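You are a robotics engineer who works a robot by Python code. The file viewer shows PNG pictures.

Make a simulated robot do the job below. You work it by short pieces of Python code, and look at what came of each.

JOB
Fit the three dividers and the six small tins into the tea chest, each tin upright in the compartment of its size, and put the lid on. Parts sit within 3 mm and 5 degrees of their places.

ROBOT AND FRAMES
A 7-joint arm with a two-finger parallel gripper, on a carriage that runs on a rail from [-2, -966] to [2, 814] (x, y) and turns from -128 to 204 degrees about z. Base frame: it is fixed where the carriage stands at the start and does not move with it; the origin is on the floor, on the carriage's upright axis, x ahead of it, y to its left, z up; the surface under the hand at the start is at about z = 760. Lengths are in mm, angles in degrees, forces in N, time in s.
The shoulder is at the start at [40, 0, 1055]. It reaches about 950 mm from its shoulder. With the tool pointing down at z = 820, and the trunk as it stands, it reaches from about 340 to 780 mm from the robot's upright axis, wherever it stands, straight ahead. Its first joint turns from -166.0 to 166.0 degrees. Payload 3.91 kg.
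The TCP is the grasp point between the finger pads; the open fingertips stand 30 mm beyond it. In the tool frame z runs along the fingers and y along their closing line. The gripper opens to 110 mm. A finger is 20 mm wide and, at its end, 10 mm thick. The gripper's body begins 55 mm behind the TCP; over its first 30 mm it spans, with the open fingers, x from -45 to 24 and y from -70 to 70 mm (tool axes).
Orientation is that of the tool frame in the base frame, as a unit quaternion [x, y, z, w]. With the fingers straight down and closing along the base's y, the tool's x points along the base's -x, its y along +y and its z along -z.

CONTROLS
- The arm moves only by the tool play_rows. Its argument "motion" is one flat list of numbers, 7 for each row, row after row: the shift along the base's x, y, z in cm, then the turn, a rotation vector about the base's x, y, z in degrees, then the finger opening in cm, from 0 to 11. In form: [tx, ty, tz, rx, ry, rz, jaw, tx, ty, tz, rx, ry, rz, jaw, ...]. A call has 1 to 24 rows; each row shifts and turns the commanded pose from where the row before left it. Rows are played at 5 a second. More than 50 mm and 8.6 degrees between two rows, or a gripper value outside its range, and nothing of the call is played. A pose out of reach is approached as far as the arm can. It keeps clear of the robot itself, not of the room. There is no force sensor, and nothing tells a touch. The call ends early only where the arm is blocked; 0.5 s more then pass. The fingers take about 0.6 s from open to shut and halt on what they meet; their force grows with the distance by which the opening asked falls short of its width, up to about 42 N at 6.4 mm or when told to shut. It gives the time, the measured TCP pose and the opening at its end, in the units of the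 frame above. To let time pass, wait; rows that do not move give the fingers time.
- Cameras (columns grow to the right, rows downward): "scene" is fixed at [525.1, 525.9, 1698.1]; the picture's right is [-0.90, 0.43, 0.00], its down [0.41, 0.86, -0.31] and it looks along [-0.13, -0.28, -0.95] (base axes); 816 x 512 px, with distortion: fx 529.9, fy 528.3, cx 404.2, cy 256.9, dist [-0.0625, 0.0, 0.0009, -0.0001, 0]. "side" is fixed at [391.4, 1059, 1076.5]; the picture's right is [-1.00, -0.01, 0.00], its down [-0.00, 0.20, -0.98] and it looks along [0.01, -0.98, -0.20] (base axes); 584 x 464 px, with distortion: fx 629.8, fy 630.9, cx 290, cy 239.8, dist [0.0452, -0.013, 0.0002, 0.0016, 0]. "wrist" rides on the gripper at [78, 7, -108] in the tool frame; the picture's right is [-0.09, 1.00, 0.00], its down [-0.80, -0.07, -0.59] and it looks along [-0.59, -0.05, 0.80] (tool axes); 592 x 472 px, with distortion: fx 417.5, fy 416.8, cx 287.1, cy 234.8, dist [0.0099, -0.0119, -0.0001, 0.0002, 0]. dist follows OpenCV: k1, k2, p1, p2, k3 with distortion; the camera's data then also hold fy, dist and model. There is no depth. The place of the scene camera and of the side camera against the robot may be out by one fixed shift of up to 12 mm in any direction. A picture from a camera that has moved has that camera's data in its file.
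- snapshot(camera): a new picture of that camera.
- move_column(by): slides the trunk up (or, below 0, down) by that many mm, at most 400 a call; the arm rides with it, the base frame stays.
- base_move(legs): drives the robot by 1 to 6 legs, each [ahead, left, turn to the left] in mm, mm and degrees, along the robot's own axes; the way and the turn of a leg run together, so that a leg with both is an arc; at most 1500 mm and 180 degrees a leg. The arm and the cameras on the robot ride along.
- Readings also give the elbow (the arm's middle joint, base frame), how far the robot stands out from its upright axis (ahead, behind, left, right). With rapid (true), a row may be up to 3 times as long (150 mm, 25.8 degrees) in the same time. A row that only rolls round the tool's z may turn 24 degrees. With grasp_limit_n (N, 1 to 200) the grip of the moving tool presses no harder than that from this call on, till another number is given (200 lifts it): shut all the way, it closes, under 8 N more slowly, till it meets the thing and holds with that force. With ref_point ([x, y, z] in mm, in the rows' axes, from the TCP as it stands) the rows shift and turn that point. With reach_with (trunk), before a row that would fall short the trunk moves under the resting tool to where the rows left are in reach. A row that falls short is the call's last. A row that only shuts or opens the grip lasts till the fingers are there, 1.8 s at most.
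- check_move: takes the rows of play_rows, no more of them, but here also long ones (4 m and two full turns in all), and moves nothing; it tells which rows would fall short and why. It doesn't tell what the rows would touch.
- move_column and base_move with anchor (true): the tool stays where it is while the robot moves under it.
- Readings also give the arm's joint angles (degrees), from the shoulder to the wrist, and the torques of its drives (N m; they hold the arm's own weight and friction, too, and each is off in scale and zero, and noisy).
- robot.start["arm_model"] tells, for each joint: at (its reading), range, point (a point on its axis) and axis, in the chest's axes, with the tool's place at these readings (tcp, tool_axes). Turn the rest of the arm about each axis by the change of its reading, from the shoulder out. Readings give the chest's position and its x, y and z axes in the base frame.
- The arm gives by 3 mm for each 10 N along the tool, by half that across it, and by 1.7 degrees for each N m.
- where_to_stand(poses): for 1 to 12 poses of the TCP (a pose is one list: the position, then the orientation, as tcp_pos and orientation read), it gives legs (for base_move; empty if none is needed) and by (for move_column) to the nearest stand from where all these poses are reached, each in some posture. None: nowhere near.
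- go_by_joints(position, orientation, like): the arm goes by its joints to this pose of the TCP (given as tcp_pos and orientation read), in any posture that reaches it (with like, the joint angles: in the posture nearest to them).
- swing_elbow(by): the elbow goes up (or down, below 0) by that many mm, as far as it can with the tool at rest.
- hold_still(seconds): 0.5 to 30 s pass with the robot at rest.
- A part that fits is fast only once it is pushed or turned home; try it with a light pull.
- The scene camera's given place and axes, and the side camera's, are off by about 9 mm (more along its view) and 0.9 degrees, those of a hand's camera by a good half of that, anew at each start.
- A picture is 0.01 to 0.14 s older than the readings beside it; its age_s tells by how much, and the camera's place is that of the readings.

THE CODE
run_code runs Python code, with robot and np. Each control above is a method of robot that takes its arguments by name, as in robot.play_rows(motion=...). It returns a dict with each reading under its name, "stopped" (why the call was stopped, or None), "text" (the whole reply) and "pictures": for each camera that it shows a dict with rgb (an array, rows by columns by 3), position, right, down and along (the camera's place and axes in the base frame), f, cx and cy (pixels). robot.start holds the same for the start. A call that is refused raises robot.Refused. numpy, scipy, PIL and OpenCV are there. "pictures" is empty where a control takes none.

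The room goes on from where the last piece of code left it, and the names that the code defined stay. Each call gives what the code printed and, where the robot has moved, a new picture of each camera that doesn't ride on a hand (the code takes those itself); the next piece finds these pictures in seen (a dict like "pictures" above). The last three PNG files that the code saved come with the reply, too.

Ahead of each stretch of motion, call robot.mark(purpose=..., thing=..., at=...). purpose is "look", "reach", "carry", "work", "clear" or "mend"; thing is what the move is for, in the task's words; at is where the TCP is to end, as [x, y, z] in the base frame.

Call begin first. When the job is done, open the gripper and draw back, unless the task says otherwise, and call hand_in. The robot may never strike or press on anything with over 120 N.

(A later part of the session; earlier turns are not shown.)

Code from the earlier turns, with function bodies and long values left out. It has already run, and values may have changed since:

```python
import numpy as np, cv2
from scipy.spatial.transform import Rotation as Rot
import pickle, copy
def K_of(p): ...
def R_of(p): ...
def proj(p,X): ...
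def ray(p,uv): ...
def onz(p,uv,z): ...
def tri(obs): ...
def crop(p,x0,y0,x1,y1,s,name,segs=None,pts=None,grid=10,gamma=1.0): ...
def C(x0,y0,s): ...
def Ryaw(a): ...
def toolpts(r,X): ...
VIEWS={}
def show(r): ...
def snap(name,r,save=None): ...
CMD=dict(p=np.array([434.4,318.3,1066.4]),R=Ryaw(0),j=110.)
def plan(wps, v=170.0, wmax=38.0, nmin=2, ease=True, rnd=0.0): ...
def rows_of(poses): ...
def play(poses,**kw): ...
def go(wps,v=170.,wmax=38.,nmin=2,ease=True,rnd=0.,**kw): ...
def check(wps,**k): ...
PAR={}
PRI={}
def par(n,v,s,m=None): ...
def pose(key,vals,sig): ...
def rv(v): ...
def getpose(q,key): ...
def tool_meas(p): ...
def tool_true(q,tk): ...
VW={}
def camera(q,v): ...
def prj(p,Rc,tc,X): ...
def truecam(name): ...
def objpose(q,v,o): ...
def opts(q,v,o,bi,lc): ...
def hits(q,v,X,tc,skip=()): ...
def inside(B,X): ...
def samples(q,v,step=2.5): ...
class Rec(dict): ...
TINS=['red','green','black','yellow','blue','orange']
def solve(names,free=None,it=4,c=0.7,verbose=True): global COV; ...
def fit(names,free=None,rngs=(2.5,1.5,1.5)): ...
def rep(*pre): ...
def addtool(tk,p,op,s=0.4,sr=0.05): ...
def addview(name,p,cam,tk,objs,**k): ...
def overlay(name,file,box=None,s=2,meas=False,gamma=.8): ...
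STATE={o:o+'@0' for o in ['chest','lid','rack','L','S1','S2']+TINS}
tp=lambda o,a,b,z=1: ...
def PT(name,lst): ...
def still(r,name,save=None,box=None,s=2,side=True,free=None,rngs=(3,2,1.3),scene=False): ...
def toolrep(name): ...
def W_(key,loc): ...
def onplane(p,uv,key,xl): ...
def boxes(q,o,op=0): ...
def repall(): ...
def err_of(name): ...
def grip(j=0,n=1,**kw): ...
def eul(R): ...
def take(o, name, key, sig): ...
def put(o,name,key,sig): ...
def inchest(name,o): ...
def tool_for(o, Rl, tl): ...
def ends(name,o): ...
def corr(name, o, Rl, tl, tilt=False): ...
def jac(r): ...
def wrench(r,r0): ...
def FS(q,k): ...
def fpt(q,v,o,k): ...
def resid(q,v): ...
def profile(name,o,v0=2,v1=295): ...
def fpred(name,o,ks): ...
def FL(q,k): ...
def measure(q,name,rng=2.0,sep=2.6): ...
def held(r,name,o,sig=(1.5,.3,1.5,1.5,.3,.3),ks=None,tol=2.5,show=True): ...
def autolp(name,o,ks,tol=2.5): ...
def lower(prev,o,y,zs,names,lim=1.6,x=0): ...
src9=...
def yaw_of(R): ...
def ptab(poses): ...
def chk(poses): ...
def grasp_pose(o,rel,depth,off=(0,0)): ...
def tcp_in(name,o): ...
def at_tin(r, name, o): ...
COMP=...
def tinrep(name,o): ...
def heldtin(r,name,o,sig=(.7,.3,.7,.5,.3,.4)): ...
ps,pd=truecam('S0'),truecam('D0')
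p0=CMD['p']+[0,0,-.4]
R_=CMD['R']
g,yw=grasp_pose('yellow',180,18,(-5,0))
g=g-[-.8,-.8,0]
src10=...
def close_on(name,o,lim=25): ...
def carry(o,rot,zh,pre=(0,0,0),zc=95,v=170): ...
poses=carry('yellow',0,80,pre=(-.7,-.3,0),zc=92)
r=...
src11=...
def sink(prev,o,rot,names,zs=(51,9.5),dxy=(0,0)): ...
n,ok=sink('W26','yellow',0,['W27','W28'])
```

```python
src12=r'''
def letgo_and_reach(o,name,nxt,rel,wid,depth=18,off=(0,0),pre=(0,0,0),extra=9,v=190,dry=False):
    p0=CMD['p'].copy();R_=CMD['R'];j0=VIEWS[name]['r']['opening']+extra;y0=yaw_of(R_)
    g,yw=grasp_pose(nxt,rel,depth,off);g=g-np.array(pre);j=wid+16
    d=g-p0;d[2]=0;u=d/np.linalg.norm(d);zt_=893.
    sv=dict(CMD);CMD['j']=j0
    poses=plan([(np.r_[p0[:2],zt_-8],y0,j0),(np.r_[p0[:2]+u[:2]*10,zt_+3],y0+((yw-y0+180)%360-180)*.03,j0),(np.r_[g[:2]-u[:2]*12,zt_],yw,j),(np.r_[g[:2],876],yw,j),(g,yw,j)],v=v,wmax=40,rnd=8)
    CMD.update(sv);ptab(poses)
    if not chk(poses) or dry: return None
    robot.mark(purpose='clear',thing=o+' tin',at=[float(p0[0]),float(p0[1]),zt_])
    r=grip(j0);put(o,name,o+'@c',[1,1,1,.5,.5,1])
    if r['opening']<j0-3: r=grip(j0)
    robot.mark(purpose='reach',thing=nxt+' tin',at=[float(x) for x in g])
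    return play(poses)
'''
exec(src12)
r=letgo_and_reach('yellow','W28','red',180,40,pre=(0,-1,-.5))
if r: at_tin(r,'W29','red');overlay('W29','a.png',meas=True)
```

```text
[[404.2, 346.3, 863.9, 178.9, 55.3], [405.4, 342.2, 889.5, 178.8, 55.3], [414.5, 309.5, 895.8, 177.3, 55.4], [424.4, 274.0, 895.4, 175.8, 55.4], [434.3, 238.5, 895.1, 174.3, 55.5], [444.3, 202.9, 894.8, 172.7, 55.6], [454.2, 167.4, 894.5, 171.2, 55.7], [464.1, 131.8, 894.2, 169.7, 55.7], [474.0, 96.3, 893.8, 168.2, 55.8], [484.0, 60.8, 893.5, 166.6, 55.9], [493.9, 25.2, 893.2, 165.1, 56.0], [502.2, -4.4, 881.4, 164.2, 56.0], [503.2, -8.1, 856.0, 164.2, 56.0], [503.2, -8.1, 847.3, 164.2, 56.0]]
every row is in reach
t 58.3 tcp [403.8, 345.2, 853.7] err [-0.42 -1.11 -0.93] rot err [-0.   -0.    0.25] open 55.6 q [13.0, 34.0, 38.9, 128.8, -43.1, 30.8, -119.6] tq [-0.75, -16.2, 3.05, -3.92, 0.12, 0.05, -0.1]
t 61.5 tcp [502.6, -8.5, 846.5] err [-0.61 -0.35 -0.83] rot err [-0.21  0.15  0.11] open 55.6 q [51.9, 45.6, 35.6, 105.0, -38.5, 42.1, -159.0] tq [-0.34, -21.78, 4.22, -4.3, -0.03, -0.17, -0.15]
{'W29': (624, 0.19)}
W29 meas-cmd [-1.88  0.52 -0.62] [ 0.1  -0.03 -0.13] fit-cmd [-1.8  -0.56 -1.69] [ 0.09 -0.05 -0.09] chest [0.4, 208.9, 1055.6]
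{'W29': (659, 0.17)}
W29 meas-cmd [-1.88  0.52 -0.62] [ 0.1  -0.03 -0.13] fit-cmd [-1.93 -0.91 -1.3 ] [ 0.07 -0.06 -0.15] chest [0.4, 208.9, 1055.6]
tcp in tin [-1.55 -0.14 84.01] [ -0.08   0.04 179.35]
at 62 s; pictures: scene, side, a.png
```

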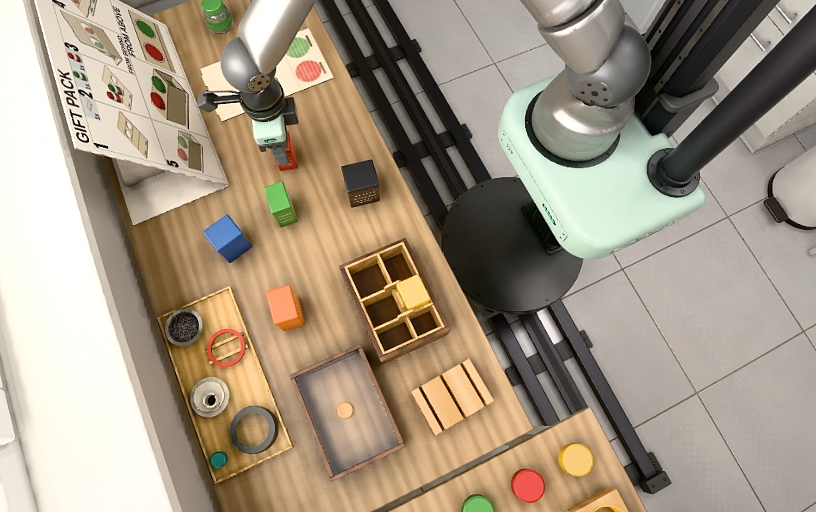

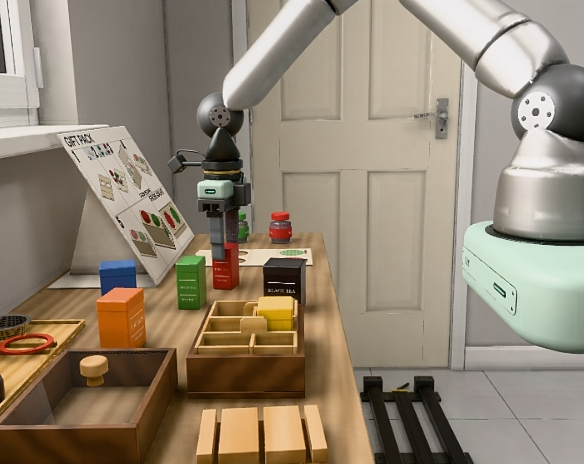

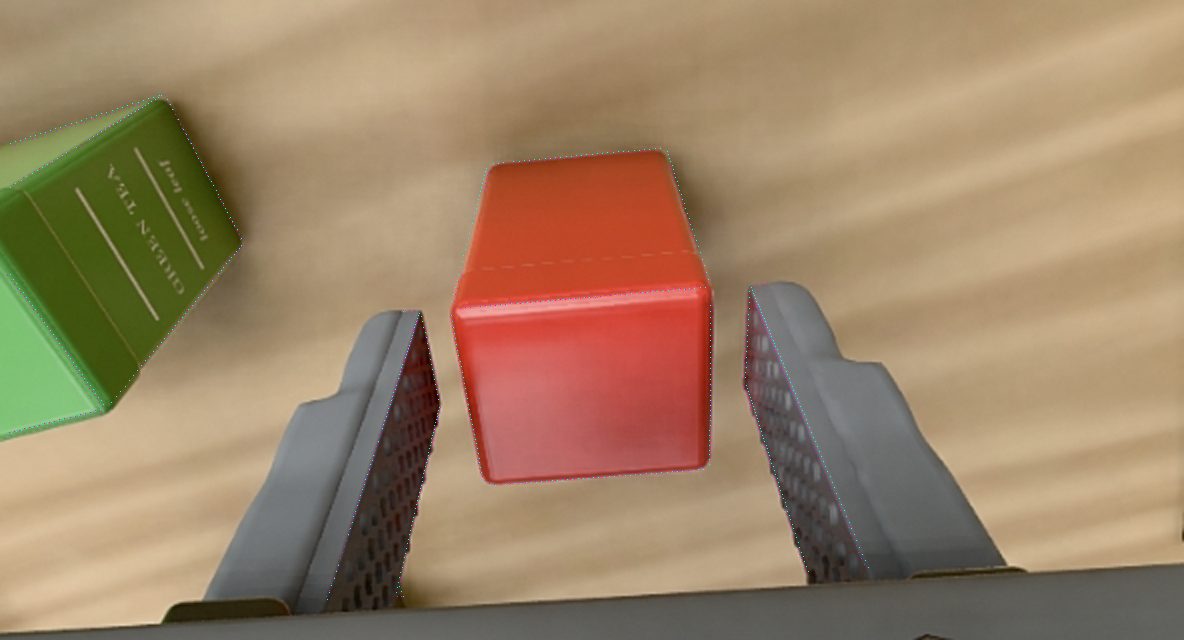

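```python
r=close_on('W29','red')
poses=carry('red',-90,80,pre=(-.5,.8,0),zc=97,v=190)
if 35<r['opening']<43 and chk(poses):
    r=play(poses);heldtin(r,'W30','red');tinrep('W30','red');overlay('W30','a.png',meas=True);overlay('DW30','b.png',(180,220,320,380),6)
```

```text
t 62.5 tcp [502.6, -8.5, 846.5] err [-0.61 -0.35 -0.83] rot err [-0.21  0.15  0.11] open 40.5 q [51.9, 45.6, 35.6, 105.0, -38.5, 42.1, -158.9] tq [-0.81, -21.42, 4.16, -4.82, 0.0, 0.03, -0.2]
red@h. x=-1.49(0.00) y=0.00(0.00) z=-84.01(0.00) rx=0.00(0.00) ry=0.04(0.00) rz=-180.00(0.00)
[[503.2, -8.1, 849.3, 164.2, 0.0], [503.2, -8.1, 858.7, 164.2, 0.0], [503.2, -8.1, 886.1, 164.2, 0.0], [502.9, -6.9, 922.7, 163.9, 0.0], [497.9, 14.5, 946.0, 159.1, 0.0], [489.5, 50.4, 946.0, 152.4, 0.0], [481.1, 86.4, 946.0, 145.6, 0.0], [472.6, 122.4, 946.0, 138.9, 0.0], [464.2, 158.4, 946.0, 132.2, 0.0], [455.8, 194.4, 946.0, 125.4, 0.0], [447.4, 230.3, 946.0, 118.7, 0.0], [438.9, 266.3, 946.0, 112.0, 0.0], [430.5, 302.3, 946.0, 105.2, 0.0], [422.1, 338.3, 946.0, 98.5, 0.0], [413.7, 374.2, 946.0, 91.8, 0.0], [409.4, 392.5, 934.4, 89.2, 0.0], [409.1, 393.7, 926.0, 89.2, 0.0]]
every row is in reach
t 66.4 tcp [406.5, 393.0, 923.7] err [-2.61 -0.67 -2.33] rot err [-0.08 -0.08 -0.03] open 40.5 q [0.3, 23.5, 31.3, 123.3, -19.8, 38.0, -44.6] tq [-0.68, -15.75, 1.79, -5.05, -0.09, -0.04, -0.08]
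{'W30': (1086, 0.15)}
{'W30': (1283, 0.12), 'DW30': (312, 0.2)}
W30 meas-cmd [-1.8  -0.75 -0.72] [-0.09 -0.18 -0.08] fit-cmd [-1.1   0.14 -1.1 ] [-0.09 -0.18 -0.05] chest [0.3, 208.9, 1055.6]
red@hW30. x=-1.30(0.17) y=0.10(0.19) z=-84.33(0.23) rx=0.08(0.18) ry=-0.00(0.15) rz=-180.01(0.26)
W30 red off its place [-0.42 -0.55 68.92] [  0.26  -0.09 -90.06]
at 66 s; pictures: scene, side, a.png, b.png
```

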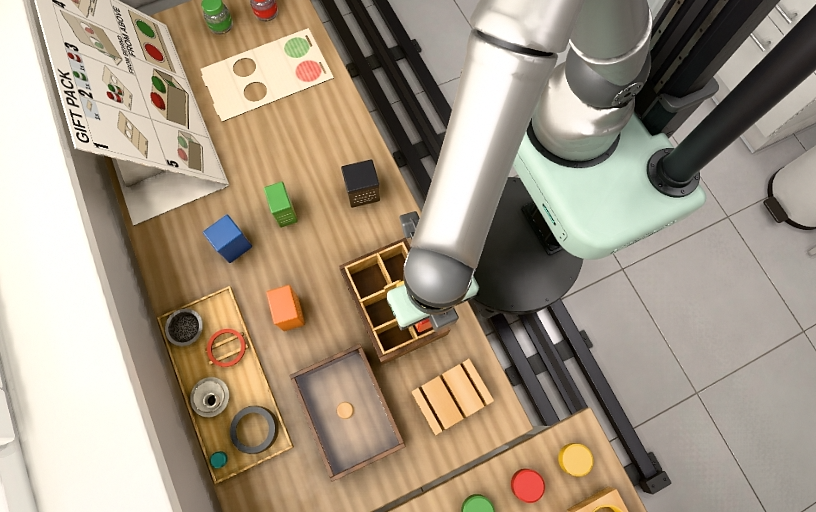

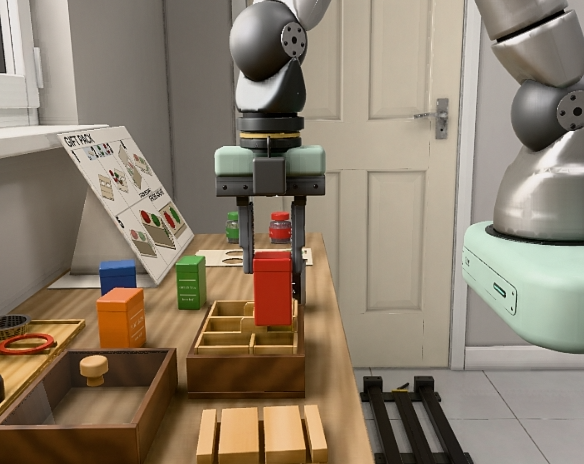

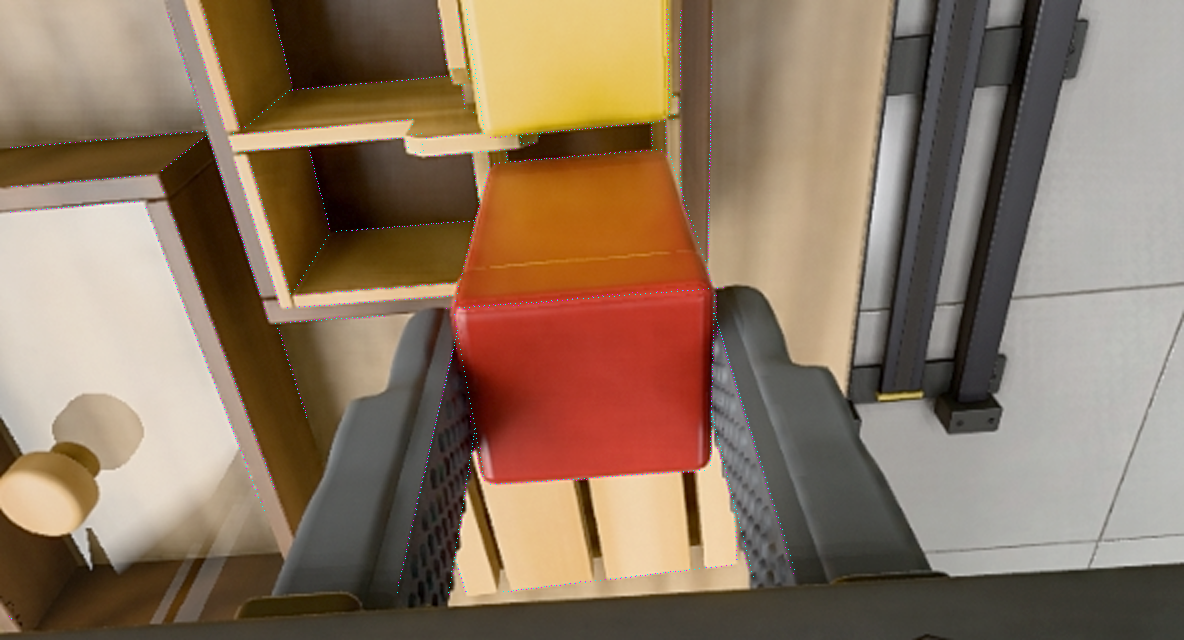

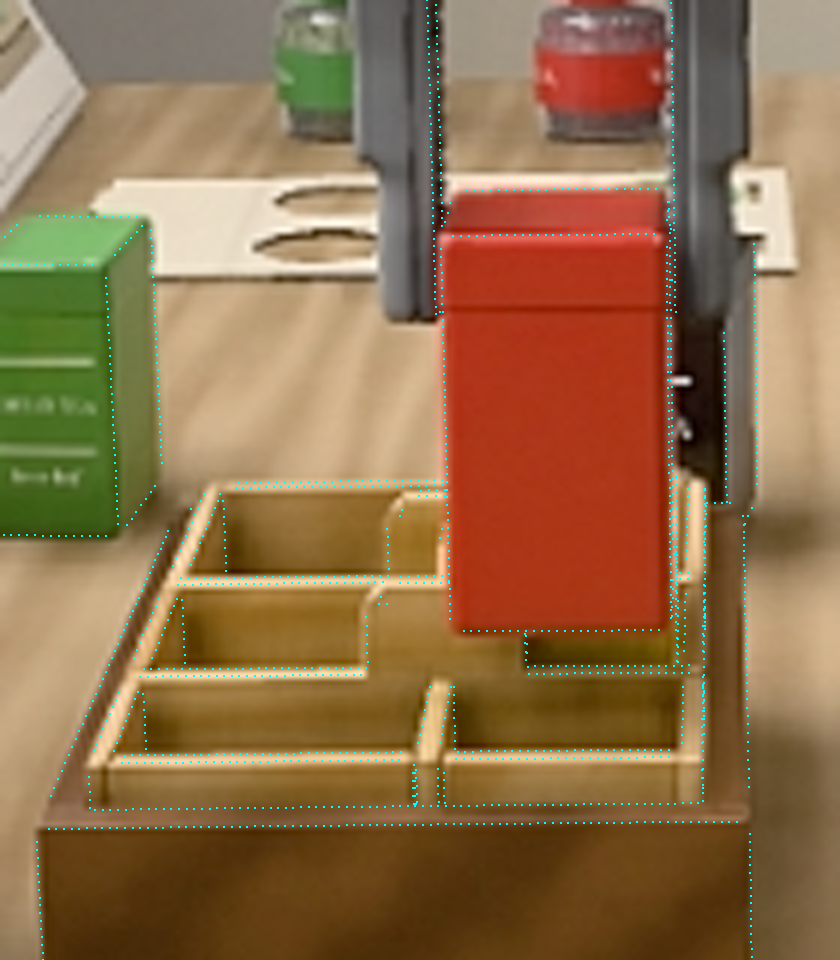

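```python
n,ok=sink('W30','red',-90,['W31','W32'],zs=(51,10));overlay(n,'b.png')
if ok:
    r=letgo_and_reach('red',n,'orange',90,40,pre=(0,0,-.7))
    if r: at_tin(r,'W33','orange');overlay('W33','a.png',meas=True)
```

```text
step [  0.43   0.54 -27.58]
t 67.8 tcp [408.9, 395.3, 897.8] err [-0.64  1.09 -0.65] rot err [-0.08  0.08 -0.01] open 40.5 q [-2.0, 26.8, 28.9, 123.8, -22.8, 34.5, -42.0] tq [-0.85, -16.06, 1.81, -4.59, -0.08, -0.12, -0.09]
{'W31': (1116, 0.16)}
{'W31': (1242, 0.14), 'DW31': (285, 0.2)}
W31 meas-cmd [-0.37  0.41 -1.28] [-0.04 -0.19 -0.02] fit-cmd [-1.03  0.63 -0.29] [ 0.01 -0.06  0.03] chest [0.4, 209.0, 1055.6]
red@hW31. x=-1.08(0.23) y=0.10(0.16) z=-84.72(0.24) rx=0.12(0.15) ry=-0.04(0.17) rz=-179.99(0.24)
W31 red off its place [-0.11  0.86 41.75] [  0.18  -0.03 -89.9 ]
step [  0.1   -0.86 -41.42]
t 69.3 tcp [408.7, 394.9, 856.3] err [-0.94  1.54 -0.73] rot err [ 0.08 -0.08  0.09] open 40.5 q [-5.4, 31.8, 24.7, 124.3, -27.2, 29.0, -38.3] tq [0.09, -16.74, 2.77, -4.42, 0.04, 0.05, -0.23]
{'W32': (1270, 0.19)}
{'W32': (1428, 0.18), 'DW32': (228, 0.2)}
W32 meas-cmd [-1.46  1.23  0.53] [-0.12 -0.16  0.18] fit-cmd [-0.9   0.48  0.23] [-0.09 -0.11  0.21] chest [0.3, 208.9, 1055.6]
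red@hW32. x=-1.20(0.26) y=0.08(0.17) z=-84.74(0.30) rx=0.14(0.15) ry=-0.02(0.17) rz=-179.93(0.24)
W32 red off its place [ 0.22 -0.41  0.84] [  0.25  -0.11 -89.76]
[[409.6, 393.4, 866.8, 89.2, 49.5], [415.8, 389.6, 892.4, 89.0, 49.5], [446.9, 370.7, 895.5, 88.0, 50.5], [479.3, 351.0, 895.0, 86.8, 51.7], [511.7, 331.3, 894.4, 85.7, 52.9], [544.1, 311.6, 893.9, 84.5, 54.0], [576.5, 291.9, 893.4, 83.3, 55.2], [604.8, 274.7, 883.5, 82.5, 56.0], [609.3, 271.9, 857.0, 82.5, 56.0], [609.3, 271.9, 847.7, 82.5, 56.0]]
every row is in reach
t 69.9 tcp [409.8, 393.8, 855.3] err [ 0.16  0.44 -1.73] rot err [0.   0.   0.09] open 49.3 q [-5.5, 31.9, 24.6, 124.3, -27.2, 28.9, -38.3] tq [-0.75, -18.08, 2.04, -3.93, -0.02, -0.04, -0.11]
t 72.4 tcp [608.1, 273.0, 846.8] err [-1.2   1.06 -0.91] rot err [-0.16  0.01  0.16] open 55.8 q [9.2, 48.6, 22.8, 91.1, -24.4, 45.4, -58.8] tq [-0.55, -24.13, 2.82, -5.76, -0.07, -0.08, -0.15]
{'W33': (643, 0.19)}
W33 meas-cmd [-1.4   0.99  0.03] [-0.2  -0.02  0.16] fit-cmd [-0.28  0.95 -0.79] [-0.09 -0.1   0.19] chest [0.4, 209.0, 1055.6]
{'W33': (639, 0.15)}
W33 meas-cmd [-1.4   0.99  0.03] [-0.2  -0.02  0.16] fit-cmd [-0.16  1.27 -0.82] [-0.16 -0.09  0.2 ] chest [0.4, 209.0, 1055.6]
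tcp in tin [-0.51  0.73 84.87] [-0.11  0.15 90.75]
at 72 s; pictures: scene, side, b.png, a.png
```

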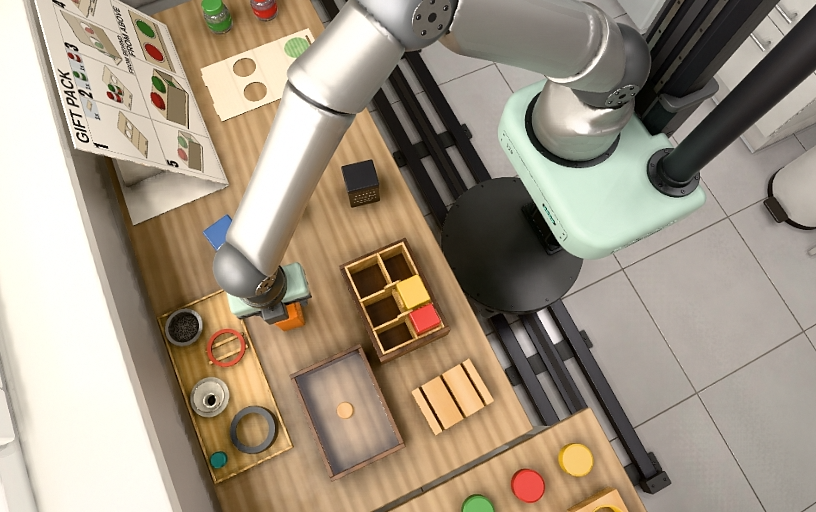

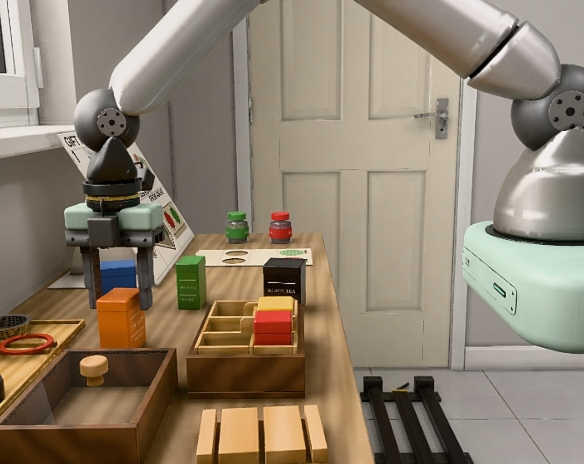

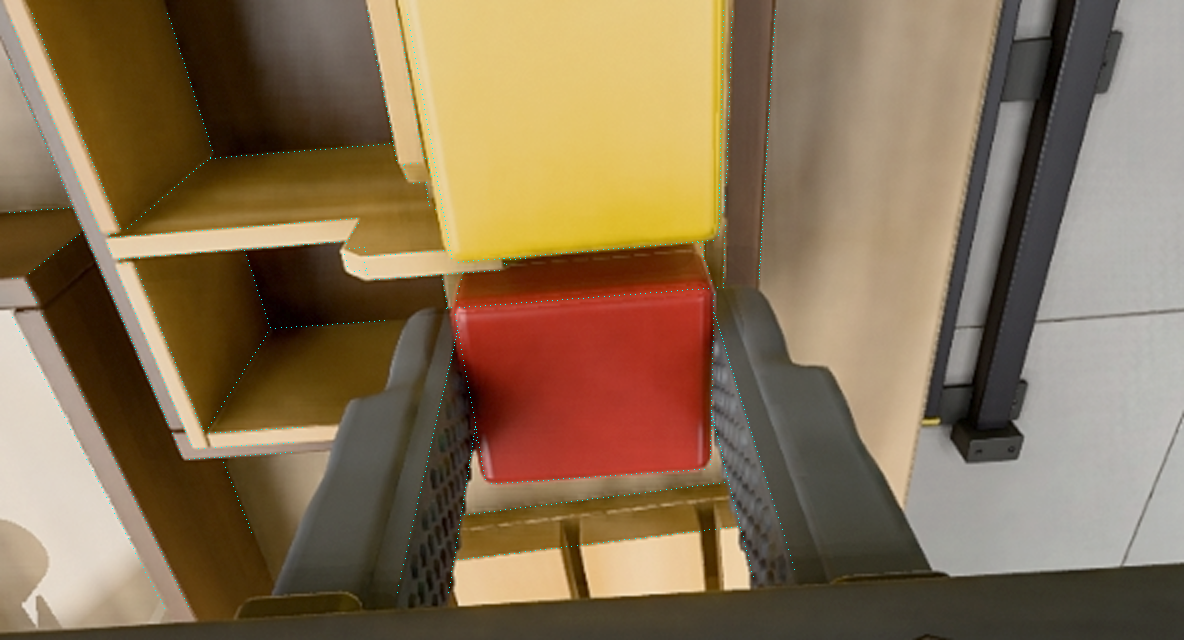

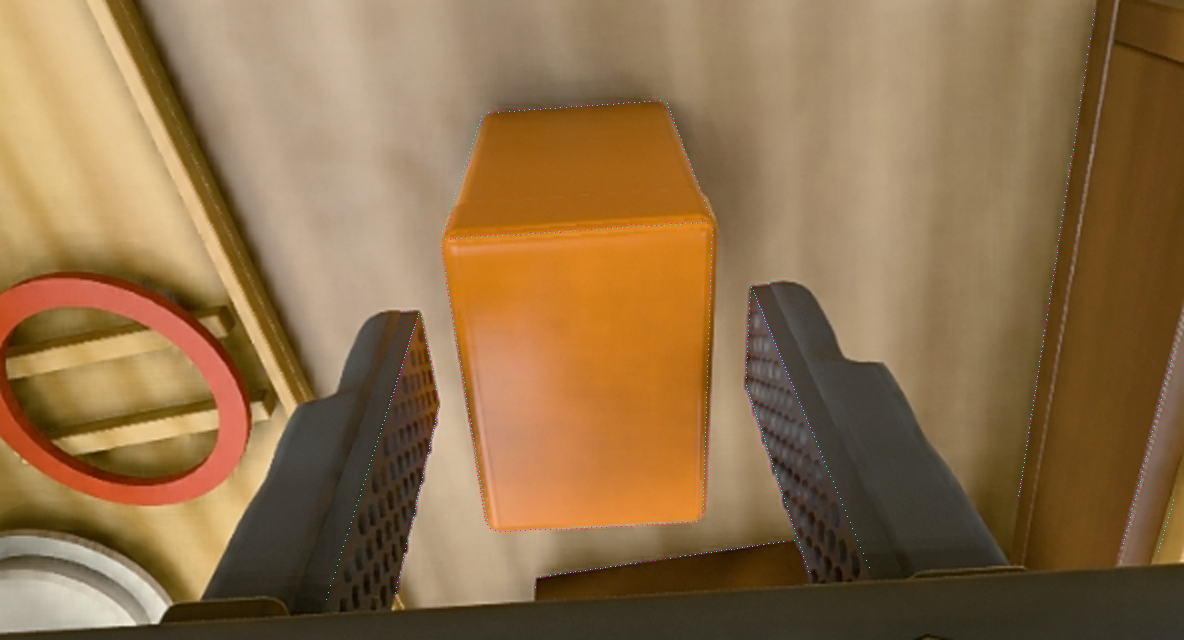

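```python
r=close_on('W33','orange')
poses=carry('orange',0,80,pre=(-.6,.4,-.6),zc=93,v=190)
if 35<r['opening']<43 and chk(poses):
    r=play(poses);heldtin(r,'W34','orange');R,t=tinrep('W34','orange');overlay('W34','a.png',meas=True);overlay('DW34','b.png',(180,220,320,380),6)
```

```text
t 73.3 tcp [608.1, 272.6, 846.7] err [-1.2   0.66 -1.01] rot err [-0.16  0.01  0.16] open 40.2 q [9.3, 48.6, 22.8, 91.1, -24.4, 45.4, -58.8] tq [-0.19, -23.83, 2.91, -5.68, 0.05, 0.03, -0.15]
orange@h. x=-0.52(0.00) y=0.00(0.00) z=-84.87(0.00) rx=0.15(0.00) ry=0.00(0.00) rz=-90.00(0.00)
[[609.3, 271.9, 849.7, 82.5, 0.0], [609.3, 271.9, 859.2, 82.5, 0.0], [609.3, 271.9, 887.0, 82.5, 0.0], [606.7, 272.1, 923.8, 82.6, 0.0], [581.8, 274.0, 943.5, 83.4, 0.0], [544.5, 276.8, 943.5, 84.7, 0.0], [507.2, 279.7, 943.5, 86.0, 0.0], [469.9, 282.5, 943.5, 87.3, 0.0], [432.7, 285.3, 943.5, 88.6, 0.0], [410.1, 287.0, 935.9, 89.2, 0.0], [407.8, 287.2, 927.5, 89.2, 0.0]]
every row is in reach
t 76.0 tcp [407.7, 285.6, 926.9] err [-0.05 -1.57 -0.59] rot err [-0.16  0.    0.05] open 40.2 q [17.5, 19.0, 33.1, 129.7, -18.1, 35.6, -60.2] tq [-0.39, -13.94, 1.86, -5.09, 0.02, 0.08, -0.05]
{'W34': (995, 0.15)}
{'W34': (1209, 0.14), 'DW34': (294, 0.2)}
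W34 meas-cmd [-0.25 -0.57 -0.12] [-0.11 -0.19  0.1 ] fit-cmd [-0.63 -0.04 -0.31] [-0.21 -0.15  0.03] chest [0.2, 209.0, 1055.2]
orange@hW34. x=-0.23(0.14) y=-0.01(0.18) z=-84.48(0.28) rx=0.31(0.13) ry=-0.04(0.16) rz=-90.13(0.18)
W34 orange off its place [ 0.21 -0.24 71.02] [ 0.11 -0.19 -0.1 ]
at 76 s; pictures: scene, side, a.png, b.png
```

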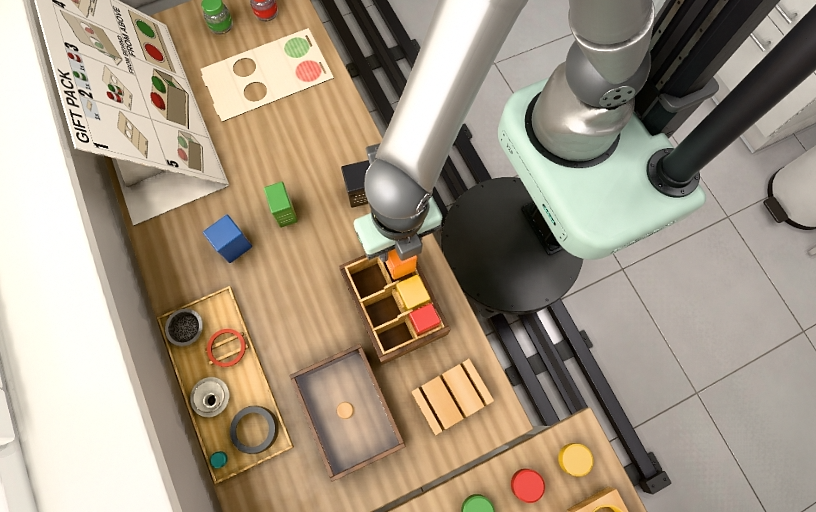

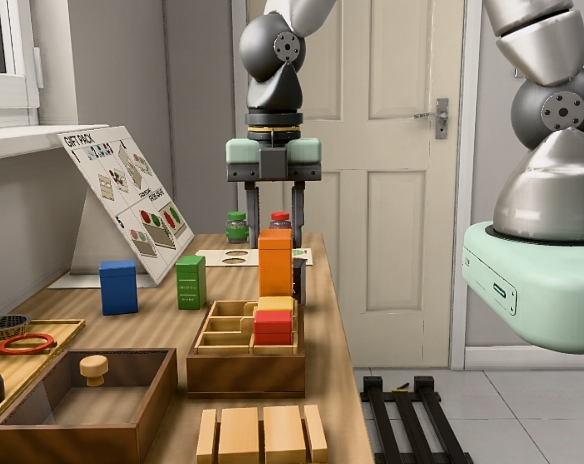

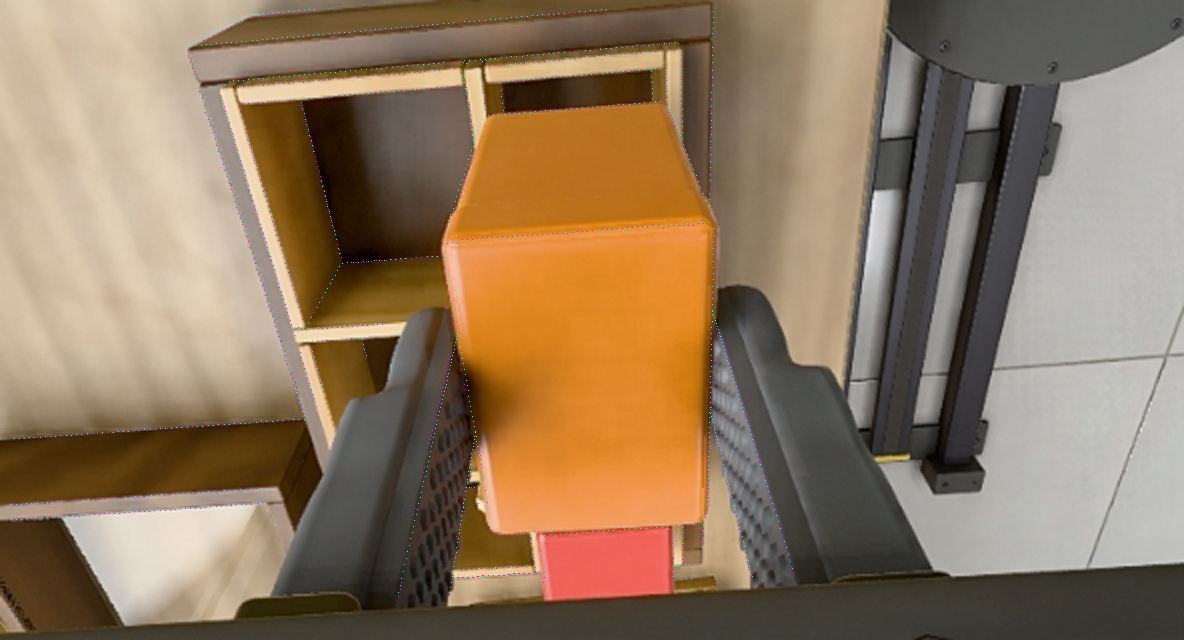

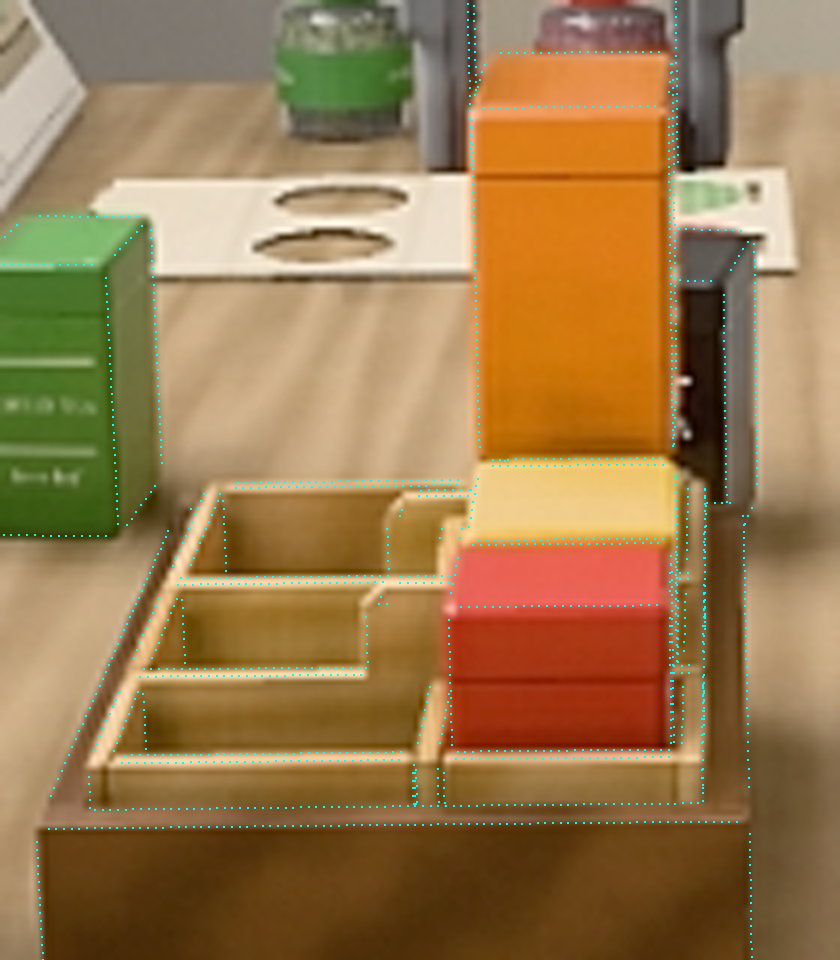

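```python
n,ok=sink('W34','orange',0,['W35','W36'],zs=(51,9.8));overlay(n,'b.png')
if ok:
    r=letgo_and_reach('orange',n,'black',90,57.5,pre=(-.5,0,-.7))
    if r: at_tin(r,'W37','black');overlay('W37','a.png',meas=True)
```

```text
step [ -0.2    0.24 -29.69]
t 77.2 tcp [406.7, 288.3, 897.8] err [-0.85  0.89 -0.  ] rot err [-0.16  0.   -0.13] open 40.2 q [14.4, 22.8, 30.0, 130.6, -22.3, 31.4, -56.3] tq [0.09, -14.4, 2.2, -5.46, 0.1, 0.1, -0.15]
{'W35': (1162, 0.2)}
{'W35': (1401, 0.18), 'DW35': (276, 0.2)}
W35 meas-cmd [-0.61  0.88  0.39] [-0.17 -0.16 -0.07] fit-cmd [-1.46  0.71  0.87] [-0.29 -0.17 -0.07] chest [0.5, 209.0, 1055.1]
orange@hW35. x=-0.31(0.13) y=-0.10(0.14) z=-84.20(0.21) rx=0.36(0.11) ry=0.13(0.12) rz=-90.53(0.16)
W35 orange off its place [-0.72  0.54 42.79] [ 0.08 -0.05 -0.51]
step [  0.71  -0.55 -42.65]
t 78.6 tcp [409.5, 288.2, 857.0] err [1.25 1.34 1.85] rot err [-0.24  0.08 -0.15] open 40.2 q [9.7, 28.5, 24.7, 130.9, -28.2, 25.6, -51.6] tq [-0.98, -13.92, 1.6, -2.76, 0.01, -0.18, -0.18]
{'W36': (1019, 0.31)}
{'W36': (1377, 0.22), 'DW36': (268, 0.2)}
W36 meas-cmd [-0.92 -0.21  2.63] [-0.17 -0.11 -0.07] fit-cmd [-0.55  1.14  2.  ] [-0.77  0.05 -0.17] chest [0.1, 208.8, 1055.3]
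orange@hW36. x=-0.23(0.28) y=-0.09(0.16) z=-84.22(0.23) rx=0.39(0.18) ry=0.13(0.13) rz=-90.78(0.18)
W36 orange off its place [ 0.57 -0.2   1.26] [-0.39  0.17 -0.34]
[[408.3, 286.9, 863.8, 89.8, 49.2], [408.1, 283.6, 888.0, 89.7, 49.2], [406.5, 251.8, 895.5, 88.0, 53.2], [404.6, 216.1, 894.8, 85.8, 58.9], [402.8, 180.4, 894.1, 83.6, 64.7], [401.0, 144.7, 893.4, 81.4, 70.4], [399.6, 116.3, 879.6, 80.3, 73.5], [399.4, 113.5, 855.4, 80.3, 73.5], [399.4, 113.5, 847.1, 80.3, 73.5]]
every row is in reach
t 79.2 tcp [407.7, 286.4, 853.4] err [-0.55 -0.46 -1.75] rot err [-0.24  0.08 -0.15] open 49.2 q [9.5, 28.8, 24.4, 130.9, -28.4, 25.3, -51.4] tq [-0.59, -16.57, 1.73, -4.07, 0.05, -0.06, -0.16]
t 81.4 tcp [400.6, 112.8, 845.5] err [ 1.18 -0.7  -1.59] rot err [-0.15  0.18 -0.09] open 73.3 q [32.9, 29.1, 20.3, 131.6, -25.9, 23.0, -71.0] tq [-1.27, -16.4, 1.27, -3.41, -0.06, -0.09, -0.08]
{'W37': (456, 0.09)}
W37 meas-cmd [ 0.95 -0.01 -0.54] [-0.02  0.04 -0.02] fit-cmd [-0.04 -0.58 -1.21] [-0.04  0.05  0.03] chest [0.4, 208.9, 1055.2]
{'W37': (489, 0.12)}
W37 meas-cmd [ 0.95 -0.01 -0.54] [-0.02  0.04 -0.02] fit-cmd [ 0.43 -0.06 -1.15] [-0.05  0.05 -0.01] chest [0.4, 208.9, 1055.2]
tcp in tin [ 0.45 -0.66 83.92] [ 0.04  0.05 90.46]
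at 81 s; pictures: scene, side, b.png, a.png
```

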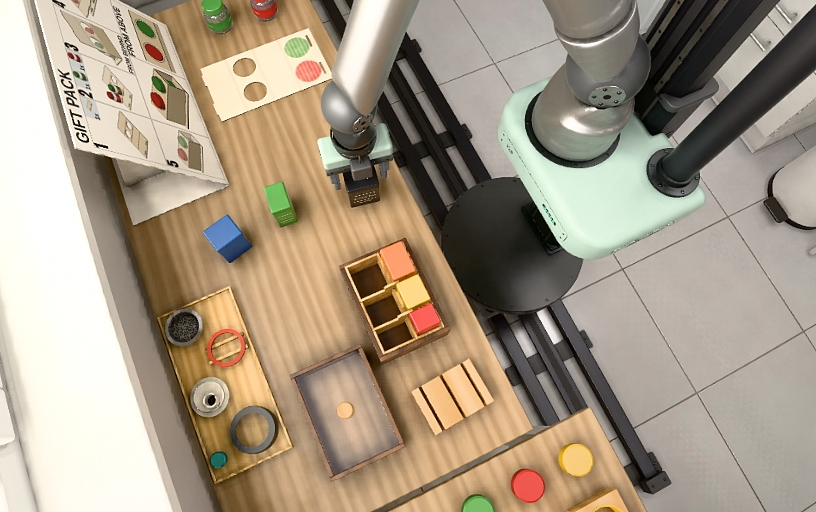

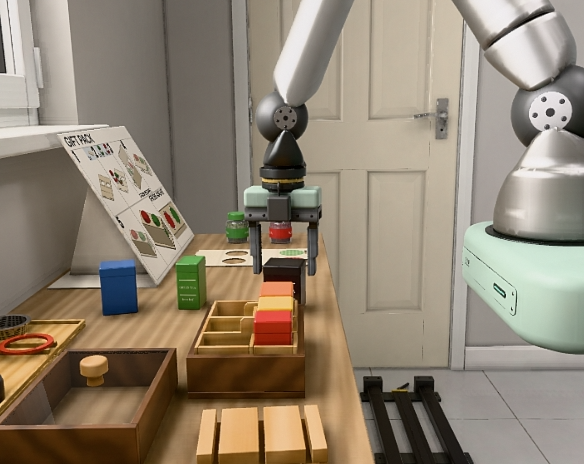

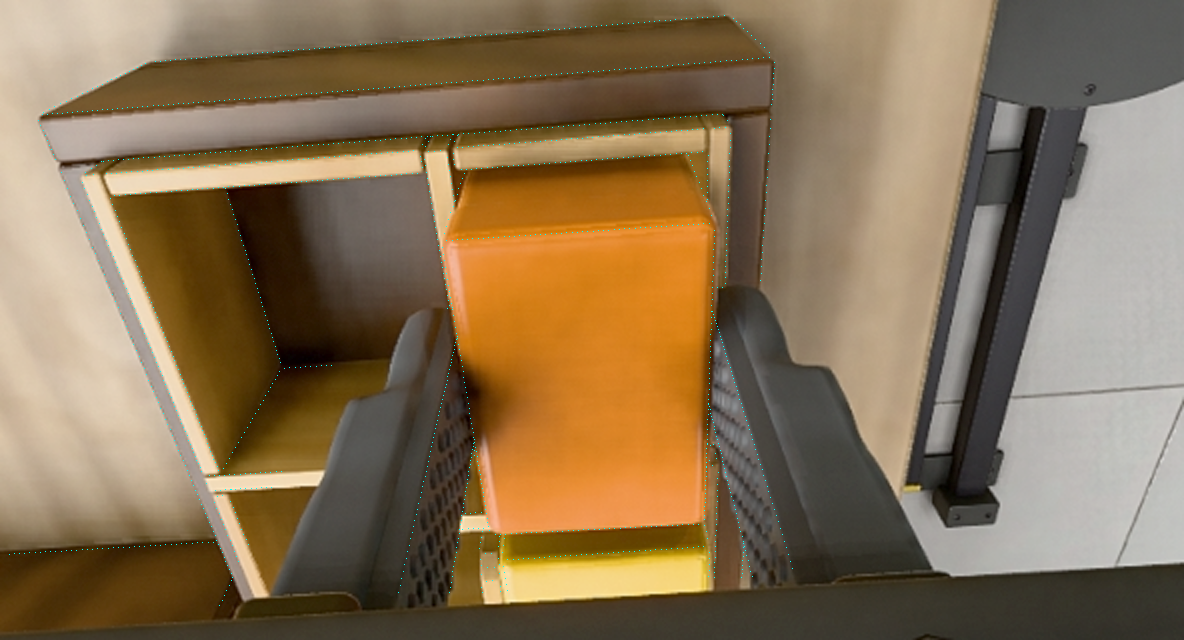

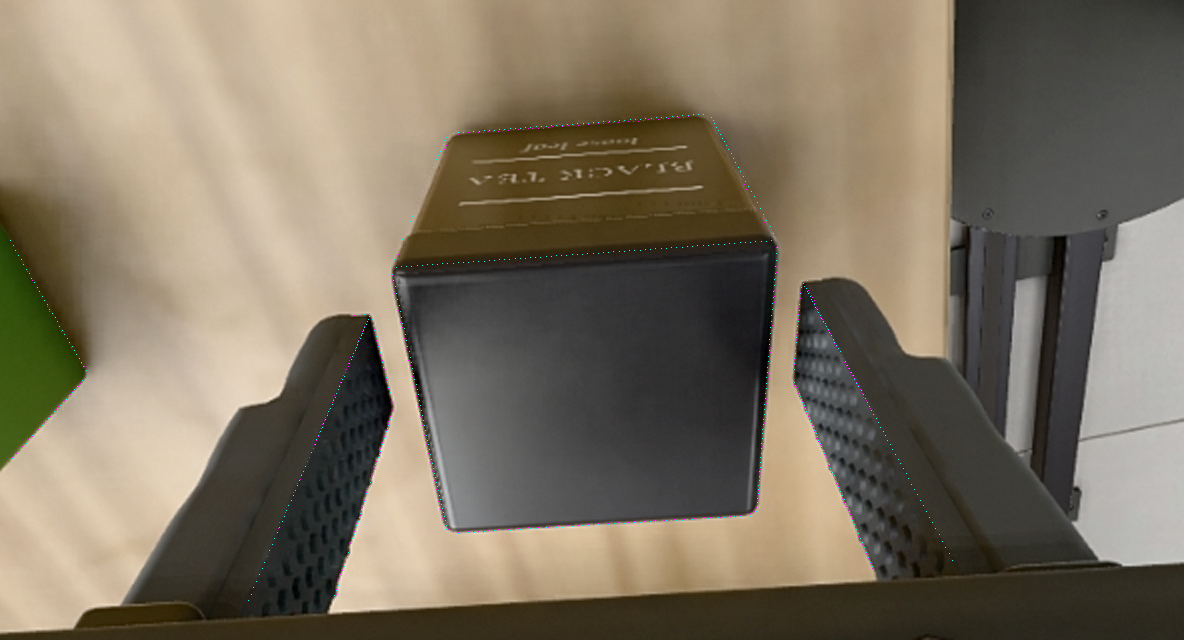

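```python
r=close_on('W37','black')
poses=carry('black',-90,80,pre=(0,0,-.3),zc=97,v=190)
if 53<r['opening']<60 and chk(poses):
    r=play(poses);heldtin(r,'W38','black');R,t=tinrep('W38','black');overlay('W38','a.png',meas=True);overlay('DW38','b.png',(180,220,320,380),6)
```

```text
t 82.4 tcp [400.6, 112.8, 845.5] err [ 1.18 -0.7  -1.59] rot err [-0.15  0.18 -0.09] open 57.4 q [32.9, 29.1, 20.3, 131.6, -26.0, 22.9, -71.0] tq [-0.92, -16.28, 1.68, -3.71, -0.04, 0.1, -0.07]
black@h. x=0.74(0.00) y=0.00(0.00) z=-83.92(0.00) rx=0.05(0.00) ry=0.00(0.00) rz=-90.00(0.00)
[[399.4, 113.5, 849.1, 80.3, 0.0], [399.4, 113.5, 858.9, 80.3, 0.0], [399.4, 113.5, 887.4, 80.3, 0.0], [400.0, 115.3, 924.8, 79.8, 0.0], [405.4, 130.7, 946.2, 74.1, 0.0], [411.0, 146.6, 946.2, 66.1, 0.0], [416.5, 162.5, 946.2, 58.2, 0.0], [422.1, 178.4, 946.2, 50.2, 0.0], [427.6, 194.4, 946.2, 42.3, 0.0], [433.1, 210.3, 946.2, 34.3, 0.0], [438.7, 226.2, 946.2, 26.4, 0.0], [444.2, 242.1, 946.2, 18.4, 0.0], [449.8, 258.0, 946.2, 10.5, 0.0], [455.3, 273.9, 946.2, 2.5, 0.0], [459.2, 284.9, 935.0, -0.8, 0.0], [459.6, 286.1, 926.2, -0.8, 0.0]]
every row is in reach
t 86.0 tcp [457.6, 285.1, 924.4] err [-1.98 -1.02 -1.84] rot err [-0.   -0.11  0.09] open 57.4 q [3.1, 22.5, 15.9, 120.8, -9.9, 37.7, 20.2] tq [-0.32, -17.63, 0.99, -5.25, -0.05, -0.06, -0.16]
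{'W38': (1104, 0.13)}
{'W38': (1371, 0.14), 'DW38': (314, 0.21)}
W38 meas-cmd [-1.61  0.3  -0.38] [-0.15 -0.18  0.2 ] fit-cmd [-1.06  0.14 -0.06] [-0.03 -0.21  0.13] chest [0.5, 209.0, 1055.1]
black@hW38. x=1.21(0.18) y=0.21(0.19) z=-85.21(0.21) rx=-0.56(0.12) ry=-0.11(0.18) rz=-89.98(0.18)
W38 black off its place [-0.21  0.3  69.29] [ -0.36  -0.14 -89.85]
at 86 s; pictures: scene, side, a.png, b.png
```

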